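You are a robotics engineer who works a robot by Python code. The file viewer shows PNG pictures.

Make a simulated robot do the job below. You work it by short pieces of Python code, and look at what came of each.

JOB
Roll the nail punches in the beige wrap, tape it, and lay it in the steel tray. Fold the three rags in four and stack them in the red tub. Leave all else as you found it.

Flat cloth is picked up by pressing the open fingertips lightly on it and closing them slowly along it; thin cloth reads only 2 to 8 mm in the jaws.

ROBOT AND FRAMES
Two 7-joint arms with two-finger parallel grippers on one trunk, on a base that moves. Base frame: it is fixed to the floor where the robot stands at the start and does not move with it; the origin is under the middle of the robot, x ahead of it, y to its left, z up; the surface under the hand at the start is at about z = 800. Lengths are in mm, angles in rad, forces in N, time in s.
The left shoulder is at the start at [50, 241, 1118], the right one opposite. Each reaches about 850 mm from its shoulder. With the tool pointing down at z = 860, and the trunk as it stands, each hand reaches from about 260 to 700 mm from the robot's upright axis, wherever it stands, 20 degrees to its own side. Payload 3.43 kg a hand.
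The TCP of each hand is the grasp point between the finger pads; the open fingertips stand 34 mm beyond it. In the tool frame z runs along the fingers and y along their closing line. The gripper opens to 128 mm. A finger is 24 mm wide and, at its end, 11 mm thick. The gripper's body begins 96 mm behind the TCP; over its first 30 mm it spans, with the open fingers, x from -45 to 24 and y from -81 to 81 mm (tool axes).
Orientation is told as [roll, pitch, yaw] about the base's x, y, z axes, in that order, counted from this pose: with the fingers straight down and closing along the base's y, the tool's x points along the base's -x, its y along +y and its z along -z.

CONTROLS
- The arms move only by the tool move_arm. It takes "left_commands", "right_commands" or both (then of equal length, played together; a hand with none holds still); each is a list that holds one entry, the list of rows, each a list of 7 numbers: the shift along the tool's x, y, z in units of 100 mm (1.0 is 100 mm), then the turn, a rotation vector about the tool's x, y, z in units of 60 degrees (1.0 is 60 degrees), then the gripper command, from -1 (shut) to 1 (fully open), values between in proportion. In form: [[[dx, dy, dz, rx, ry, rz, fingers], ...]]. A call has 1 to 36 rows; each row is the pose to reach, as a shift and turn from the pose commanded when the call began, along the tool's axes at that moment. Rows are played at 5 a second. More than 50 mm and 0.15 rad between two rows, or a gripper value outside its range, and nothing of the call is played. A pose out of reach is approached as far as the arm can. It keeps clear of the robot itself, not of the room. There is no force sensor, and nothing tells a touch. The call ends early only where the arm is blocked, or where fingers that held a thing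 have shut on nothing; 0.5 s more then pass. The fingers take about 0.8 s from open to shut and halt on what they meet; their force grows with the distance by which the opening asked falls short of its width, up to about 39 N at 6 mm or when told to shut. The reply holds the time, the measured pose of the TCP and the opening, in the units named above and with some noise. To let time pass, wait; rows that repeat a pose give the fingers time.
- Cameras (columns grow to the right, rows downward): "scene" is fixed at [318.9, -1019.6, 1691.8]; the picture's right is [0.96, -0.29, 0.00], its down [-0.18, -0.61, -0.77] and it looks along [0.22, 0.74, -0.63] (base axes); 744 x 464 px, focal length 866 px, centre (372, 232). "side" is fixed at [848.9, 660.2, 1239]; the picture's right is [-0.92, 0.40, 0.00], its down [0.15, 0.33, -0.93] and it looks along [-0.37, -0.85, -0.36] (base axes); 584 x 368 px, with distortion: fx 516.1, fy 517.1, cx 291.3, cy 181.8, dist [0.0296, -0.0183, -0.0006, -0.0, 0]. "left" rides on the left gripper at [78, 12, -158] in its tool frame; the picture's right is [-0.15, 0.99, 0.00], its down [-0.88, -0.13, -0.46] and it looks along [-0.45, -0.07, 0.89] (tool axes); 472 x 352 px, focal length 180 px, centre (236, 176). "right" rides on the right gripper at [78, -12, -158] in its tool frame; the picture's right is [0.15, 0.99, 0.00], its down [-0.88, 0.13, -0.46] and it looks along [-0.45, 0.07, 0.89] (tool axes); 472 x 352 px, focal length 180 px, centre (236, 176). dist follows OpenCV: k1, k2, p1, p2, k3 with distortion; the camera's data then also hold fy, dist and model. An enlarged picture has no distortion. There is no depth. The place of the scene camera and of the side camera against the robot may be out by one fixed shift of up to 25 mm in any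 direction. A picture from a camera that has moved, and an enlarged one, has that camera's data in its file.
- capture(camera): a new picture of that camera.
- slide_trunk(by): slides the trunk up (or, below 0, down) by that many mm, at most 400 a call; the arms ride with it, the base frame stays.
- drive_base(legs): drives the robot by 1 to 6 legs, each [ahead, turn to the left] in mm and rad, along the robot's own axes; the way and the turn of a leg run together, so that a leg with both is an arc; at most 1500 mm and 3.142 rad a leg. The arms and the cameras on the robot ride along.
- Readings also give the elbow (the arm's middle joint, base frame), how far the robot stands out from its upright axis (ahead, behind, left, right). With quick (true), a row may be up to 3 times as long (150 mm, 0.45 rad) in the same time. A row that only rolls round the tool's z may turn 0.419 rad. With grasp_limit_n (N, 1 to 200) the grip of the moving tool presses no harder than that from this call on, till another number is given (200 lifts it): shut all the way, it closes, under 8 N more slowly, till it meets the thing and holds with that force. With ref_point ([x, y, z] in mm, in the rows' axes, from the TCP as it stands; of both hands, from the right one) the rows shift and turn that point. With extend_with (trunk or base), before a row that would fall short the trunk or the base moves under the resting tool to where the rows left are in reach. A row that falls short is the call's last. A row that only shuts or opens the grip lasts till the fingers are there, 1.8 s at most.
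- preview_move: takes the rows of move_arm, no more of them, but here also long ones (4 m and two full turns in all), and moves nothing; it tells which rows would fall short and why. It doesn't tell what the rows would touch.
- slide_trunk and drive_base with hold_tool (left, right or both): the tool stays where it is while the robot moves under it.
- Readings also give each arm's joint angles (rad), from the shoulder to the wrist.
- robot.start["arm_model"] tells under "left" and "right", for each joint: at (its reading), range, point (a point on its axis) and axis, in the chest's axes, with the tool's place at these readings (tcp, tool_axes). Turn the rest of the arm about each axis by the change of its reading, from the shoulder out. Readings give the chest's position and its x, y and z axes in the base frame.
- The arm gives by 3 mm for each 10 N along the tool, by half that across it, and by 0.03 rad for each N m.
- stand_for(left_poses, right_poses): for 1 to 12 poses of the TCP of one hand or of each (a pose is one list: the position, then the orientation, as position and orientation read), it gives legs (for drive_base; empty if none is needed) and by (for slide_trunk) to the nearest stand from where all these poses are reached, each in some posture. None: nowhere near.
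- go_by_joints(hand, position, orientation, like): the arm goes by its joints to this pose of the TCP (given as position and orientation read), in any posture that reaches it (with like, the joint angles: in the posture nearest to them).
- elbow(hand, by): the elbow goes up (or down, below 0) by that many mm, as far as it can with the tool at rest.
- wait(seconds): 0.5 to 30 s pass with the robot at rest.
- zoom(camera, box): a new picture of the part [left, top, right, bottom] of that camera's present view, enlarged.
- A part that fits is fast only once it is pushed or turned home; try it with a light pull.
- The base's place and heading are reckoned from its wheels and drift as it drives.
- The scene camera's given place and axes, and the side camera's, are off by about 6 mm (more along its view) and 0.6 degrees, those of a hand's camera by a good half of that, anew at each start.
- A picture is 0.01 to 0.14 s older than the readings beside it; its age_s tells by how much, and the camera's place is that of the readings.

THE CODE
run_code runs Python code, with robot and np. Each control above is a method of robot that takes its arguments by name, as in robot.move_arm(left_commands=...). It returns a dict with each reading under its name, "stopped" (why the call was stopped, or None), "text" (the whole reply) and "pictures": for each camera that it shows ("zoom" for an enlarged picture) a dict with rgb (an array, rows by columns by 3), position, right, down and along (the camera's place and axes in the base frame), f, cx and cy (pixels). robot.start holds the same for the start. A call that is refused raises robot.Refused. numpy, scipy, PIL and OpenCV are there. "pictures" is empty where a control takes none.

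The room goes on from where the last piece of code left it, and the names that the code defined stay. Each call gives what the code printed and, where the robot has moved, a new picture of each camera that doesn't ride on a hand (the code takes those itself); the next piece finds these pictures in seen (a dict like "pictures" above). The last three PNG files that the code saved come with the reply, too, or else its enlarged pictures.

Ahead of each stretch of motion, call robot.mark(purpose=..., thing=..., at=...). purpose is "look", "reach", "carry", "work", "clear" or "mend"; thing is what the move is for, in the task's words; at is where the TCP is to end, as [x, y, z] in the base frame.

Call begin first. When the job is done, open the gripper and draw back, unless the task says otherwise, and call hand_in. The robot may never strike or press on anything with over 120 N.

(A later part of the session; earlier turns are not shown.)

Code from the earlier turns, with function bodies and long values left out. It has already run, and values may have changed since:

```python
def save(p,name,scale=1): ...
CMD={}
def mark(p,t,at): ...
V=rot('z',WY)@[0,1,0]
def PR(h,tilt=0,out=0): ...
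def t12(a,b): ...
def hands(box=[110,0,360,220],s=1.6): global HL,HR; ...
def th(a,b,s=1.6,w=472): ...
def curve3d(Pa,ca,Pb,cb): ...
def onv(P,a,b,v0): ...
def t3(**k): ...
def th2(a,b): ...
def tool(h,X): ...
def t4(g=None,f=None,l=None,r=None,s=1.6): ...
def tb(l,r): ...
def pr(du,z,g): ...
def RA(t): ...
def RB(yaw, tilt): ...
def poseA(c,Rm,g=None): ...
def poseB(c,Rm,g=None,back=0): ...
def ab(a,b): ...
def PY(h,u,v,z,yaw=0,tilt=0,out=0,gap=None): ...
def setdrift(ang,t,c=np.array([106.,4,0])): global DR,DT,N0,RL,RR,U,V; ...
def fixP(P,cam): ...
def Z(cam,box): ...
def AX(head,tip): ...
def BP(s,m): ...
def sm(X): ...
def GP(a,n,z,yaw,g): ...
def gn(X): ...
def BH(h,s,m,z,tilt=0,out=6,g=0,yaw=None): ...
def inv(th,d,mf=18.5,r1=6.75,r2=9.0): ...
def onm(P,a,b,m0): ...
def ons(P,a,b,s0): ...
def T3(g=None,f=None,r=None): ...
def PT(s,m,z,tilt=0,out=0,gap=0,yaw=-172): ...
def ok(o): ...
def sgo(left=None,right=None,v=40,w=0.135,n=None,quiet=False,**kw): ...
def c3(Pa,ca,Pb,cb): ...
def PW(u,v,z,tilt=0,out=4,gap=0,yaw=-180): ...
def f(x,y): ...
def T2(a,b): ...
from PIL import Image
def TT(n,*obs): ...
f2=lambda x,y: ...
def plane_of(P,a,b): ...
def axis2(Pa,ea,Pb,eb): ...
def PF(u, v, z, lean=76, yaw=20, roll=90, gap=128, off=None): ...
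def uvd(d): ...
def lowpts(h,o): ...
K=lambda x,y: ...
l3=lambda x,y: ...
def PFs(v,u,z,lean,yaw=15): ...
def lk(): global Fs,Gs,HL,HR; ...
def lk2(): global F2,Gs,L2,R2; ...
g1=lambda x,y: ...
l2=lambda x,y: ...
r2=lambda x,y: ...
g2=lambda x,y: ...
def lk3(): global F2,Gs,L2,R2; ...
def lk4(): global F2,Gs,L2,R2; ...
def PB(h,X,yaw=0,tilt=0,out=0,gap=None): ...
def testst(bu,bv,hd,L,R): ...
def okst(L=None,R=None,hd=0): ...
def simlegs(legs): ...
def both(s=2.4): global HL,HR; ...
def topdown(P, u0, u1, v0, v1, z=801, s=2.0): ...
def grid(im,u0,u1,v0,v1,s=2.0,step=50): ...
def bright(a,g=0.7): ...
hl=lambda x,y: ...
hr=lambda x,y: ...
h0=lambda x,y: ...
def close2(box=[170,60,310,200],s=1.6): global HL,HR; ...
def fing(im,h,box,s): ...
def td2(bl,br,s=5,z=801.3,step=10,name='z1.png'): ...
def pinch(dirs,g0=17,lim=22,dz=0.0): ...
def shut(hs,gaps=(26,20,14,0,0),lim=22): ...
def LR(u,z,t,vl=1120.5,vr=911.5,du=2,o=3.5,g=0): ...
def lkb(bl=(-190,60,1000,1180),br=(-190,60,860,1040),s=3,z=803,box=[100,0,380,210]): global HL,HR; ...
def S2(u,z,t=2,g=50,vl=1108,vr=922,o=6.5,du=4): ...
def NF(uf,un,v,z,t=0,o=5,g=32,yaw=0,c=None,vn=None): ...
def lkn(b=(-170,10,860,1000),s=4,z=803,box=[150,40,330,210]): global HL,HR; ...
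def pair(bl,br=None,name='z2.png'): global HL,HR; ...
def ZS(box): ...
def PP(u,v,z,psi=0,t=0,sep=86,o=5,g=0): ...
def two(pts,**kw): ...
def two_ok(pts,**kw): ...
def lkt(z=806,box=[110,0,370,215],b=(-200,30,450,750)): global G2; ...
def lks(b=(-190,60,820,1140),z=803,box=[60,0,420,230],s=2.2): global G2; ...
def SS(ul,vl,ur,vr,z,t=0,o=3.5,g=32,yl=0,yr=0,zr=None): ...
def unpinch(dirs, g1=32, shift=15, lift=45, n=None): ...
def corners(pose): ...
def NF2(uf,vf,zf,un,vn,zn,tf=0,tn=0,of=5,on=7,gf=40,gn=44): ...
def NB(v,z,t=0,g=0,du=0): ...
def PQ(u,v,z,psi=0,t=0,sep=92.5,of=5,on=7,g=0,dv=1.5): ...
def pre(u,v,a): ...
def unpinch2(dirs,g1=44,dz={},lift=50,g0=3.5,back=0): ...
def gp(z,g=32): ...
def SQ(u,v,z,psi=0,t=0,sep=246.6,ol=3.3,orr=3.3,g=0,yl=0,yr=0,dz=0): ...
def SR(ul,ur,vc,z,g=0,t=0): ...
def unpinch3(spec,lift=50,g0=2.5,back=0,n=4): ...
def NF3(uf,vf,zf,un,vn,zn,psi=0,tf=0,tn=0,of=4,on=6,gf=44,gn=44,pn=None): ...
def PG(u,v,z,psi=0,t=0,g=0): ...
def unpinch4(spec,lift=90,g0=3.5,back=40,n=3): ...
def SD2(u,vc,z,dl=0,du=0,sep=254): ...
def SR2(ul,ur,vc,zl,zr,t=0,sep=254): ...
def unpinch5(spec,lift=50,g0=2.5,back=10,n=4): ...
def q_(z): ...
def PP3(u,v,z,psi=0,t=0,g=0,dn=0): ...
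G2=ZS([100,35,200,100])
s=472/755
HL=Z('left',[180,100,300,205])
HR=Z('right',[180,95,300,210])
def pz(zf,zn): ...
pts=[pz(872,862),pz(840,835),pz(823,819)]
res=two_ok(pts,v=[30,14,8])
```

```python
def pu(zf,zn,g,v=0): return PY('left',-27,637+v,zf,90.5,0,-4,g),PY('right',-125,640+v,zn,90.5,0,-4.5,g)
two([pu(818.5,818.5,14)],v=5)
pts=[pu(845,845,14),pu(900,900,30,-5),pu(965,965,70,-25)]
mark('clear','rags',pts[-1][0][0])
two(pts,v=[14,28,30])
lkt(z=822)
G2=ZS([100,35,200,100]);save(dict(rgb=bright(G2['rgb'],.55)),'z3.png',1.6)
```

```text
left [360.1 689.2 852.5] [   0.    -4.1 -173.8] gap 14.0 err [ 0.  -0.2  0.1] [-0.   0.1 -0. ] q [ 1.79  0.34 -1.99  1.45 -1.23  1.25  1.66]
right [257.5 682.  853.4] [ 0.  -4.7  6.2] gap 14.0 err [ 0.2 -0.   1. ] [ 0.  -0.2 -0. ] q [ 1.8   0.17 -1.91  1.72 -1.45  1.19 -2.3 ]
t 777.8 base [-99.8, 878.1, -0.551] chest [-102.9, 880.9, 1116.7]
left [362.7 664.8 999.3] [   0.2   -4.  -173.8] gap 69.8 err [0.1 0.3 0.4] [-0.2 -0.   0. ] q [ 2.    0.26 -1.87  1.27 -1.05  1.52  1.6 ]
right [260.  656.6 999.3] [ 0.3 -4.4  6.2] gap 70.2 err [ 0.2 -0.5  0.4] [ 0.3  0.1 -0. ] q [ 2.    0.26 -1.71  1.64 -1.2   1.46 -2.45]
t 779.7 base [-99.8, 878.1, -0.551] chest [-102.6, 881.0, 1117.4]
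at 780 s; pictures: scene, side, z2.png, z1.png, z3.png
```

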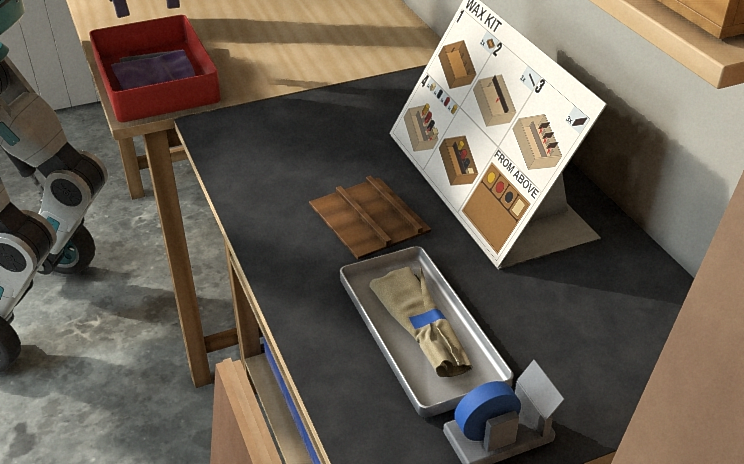

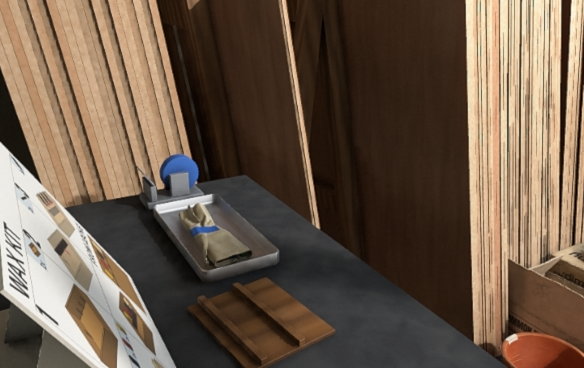

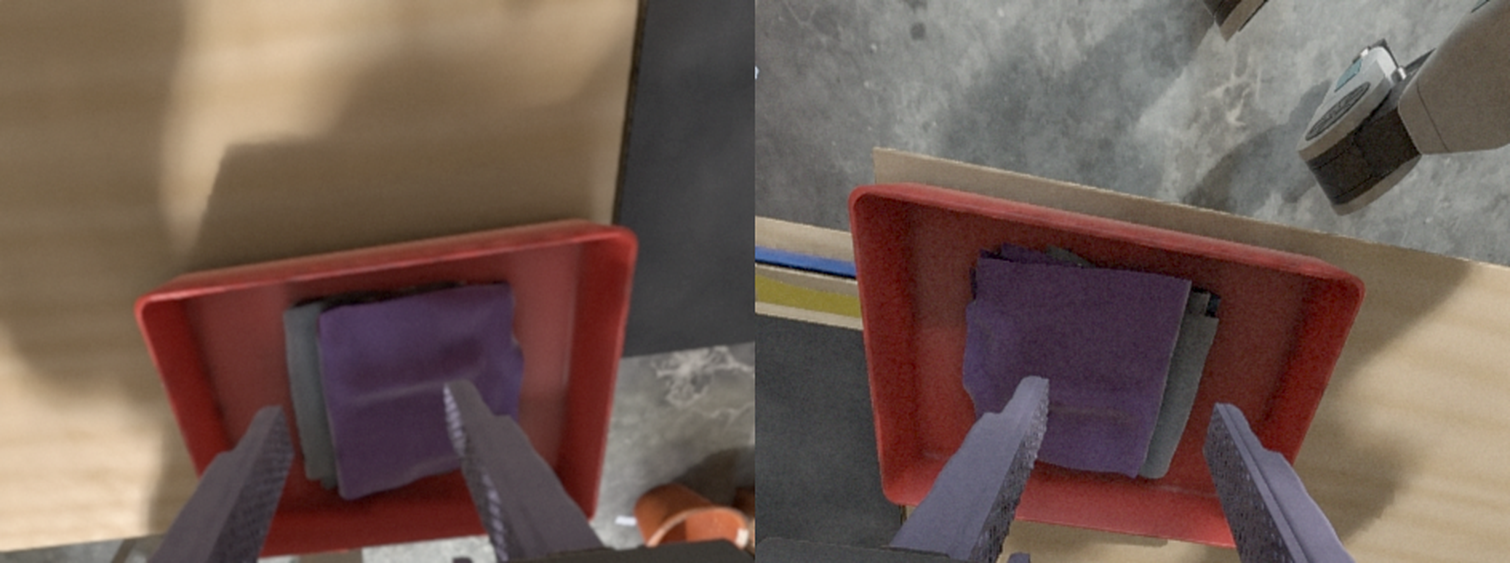

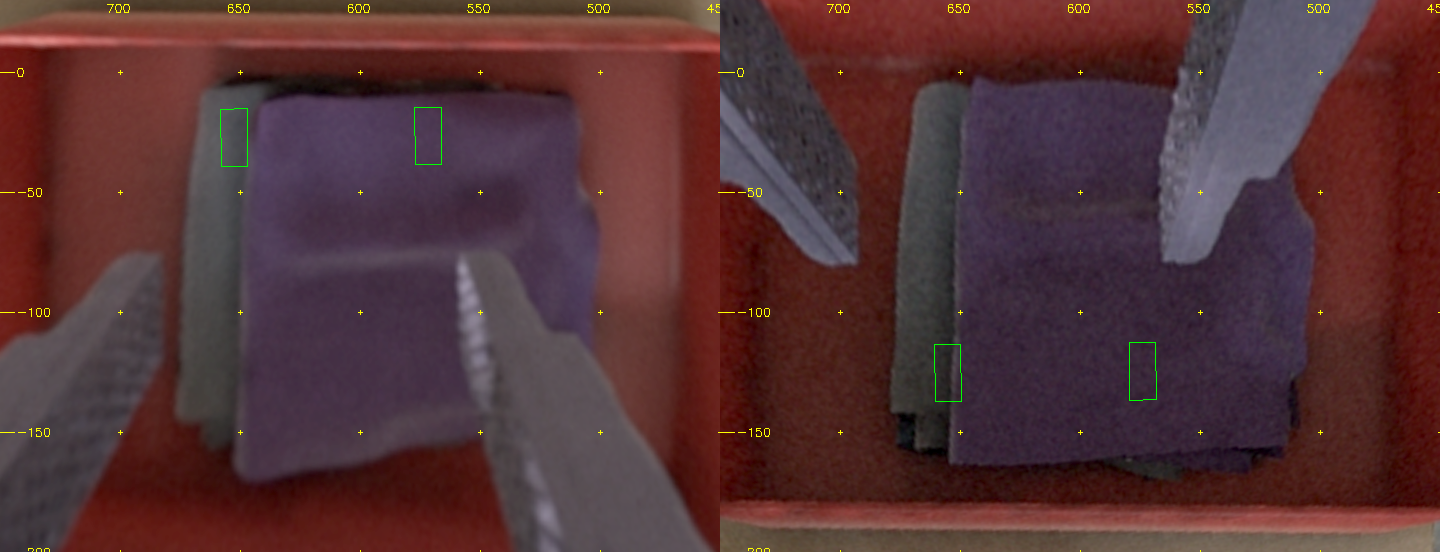

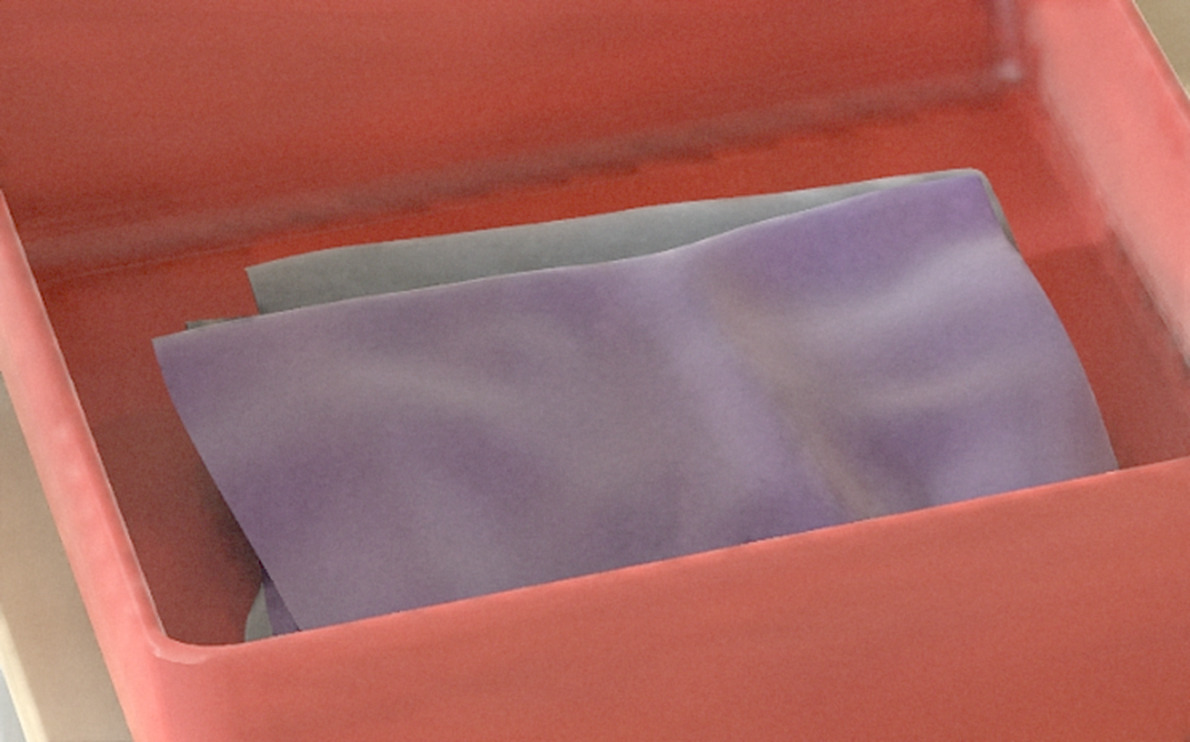

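```python
from PIL import Image
for c in ["scene","side"]:
    r=robot.capture(camera=c)
    p=r["pictures"][c]
    im=Image.fromarray(p["rgb"])
    im=im.resize((im.width*2,im.height*2),Image.LANCZOS)
    im.save(f"/tmp/final_{c}.png")
print(r["text"][:1500])
```

```text
taken
at 780 s; pictures: final_scene.png, final_side.png
```

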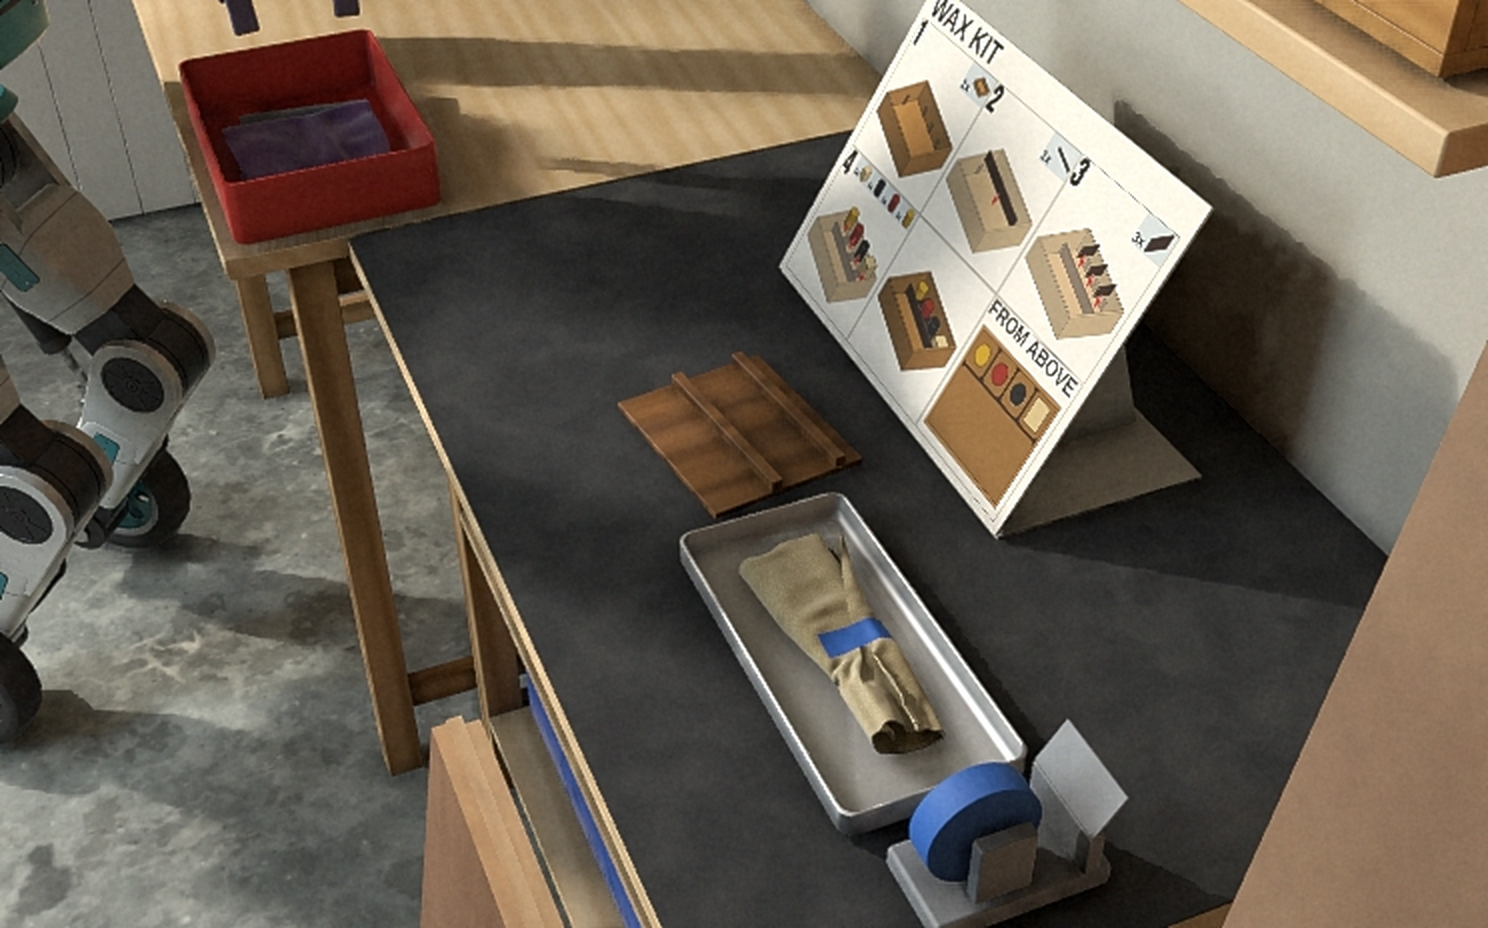

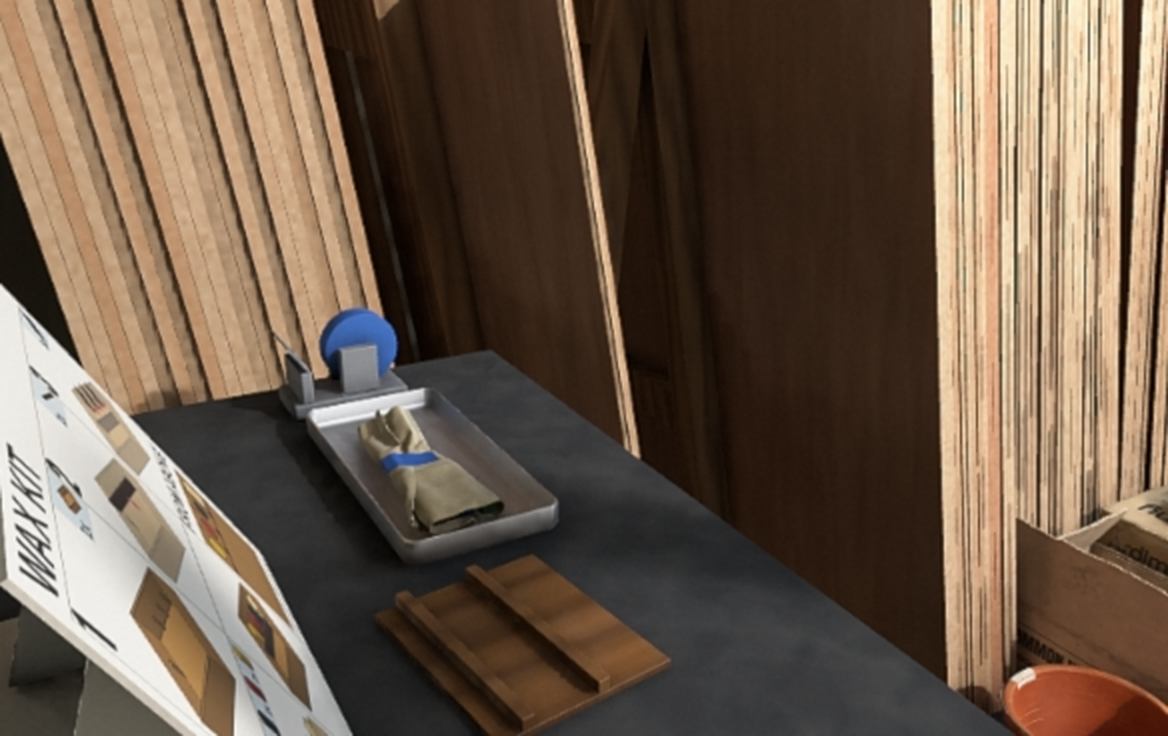

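Request:
hand_in()

```text
Handed in.
```

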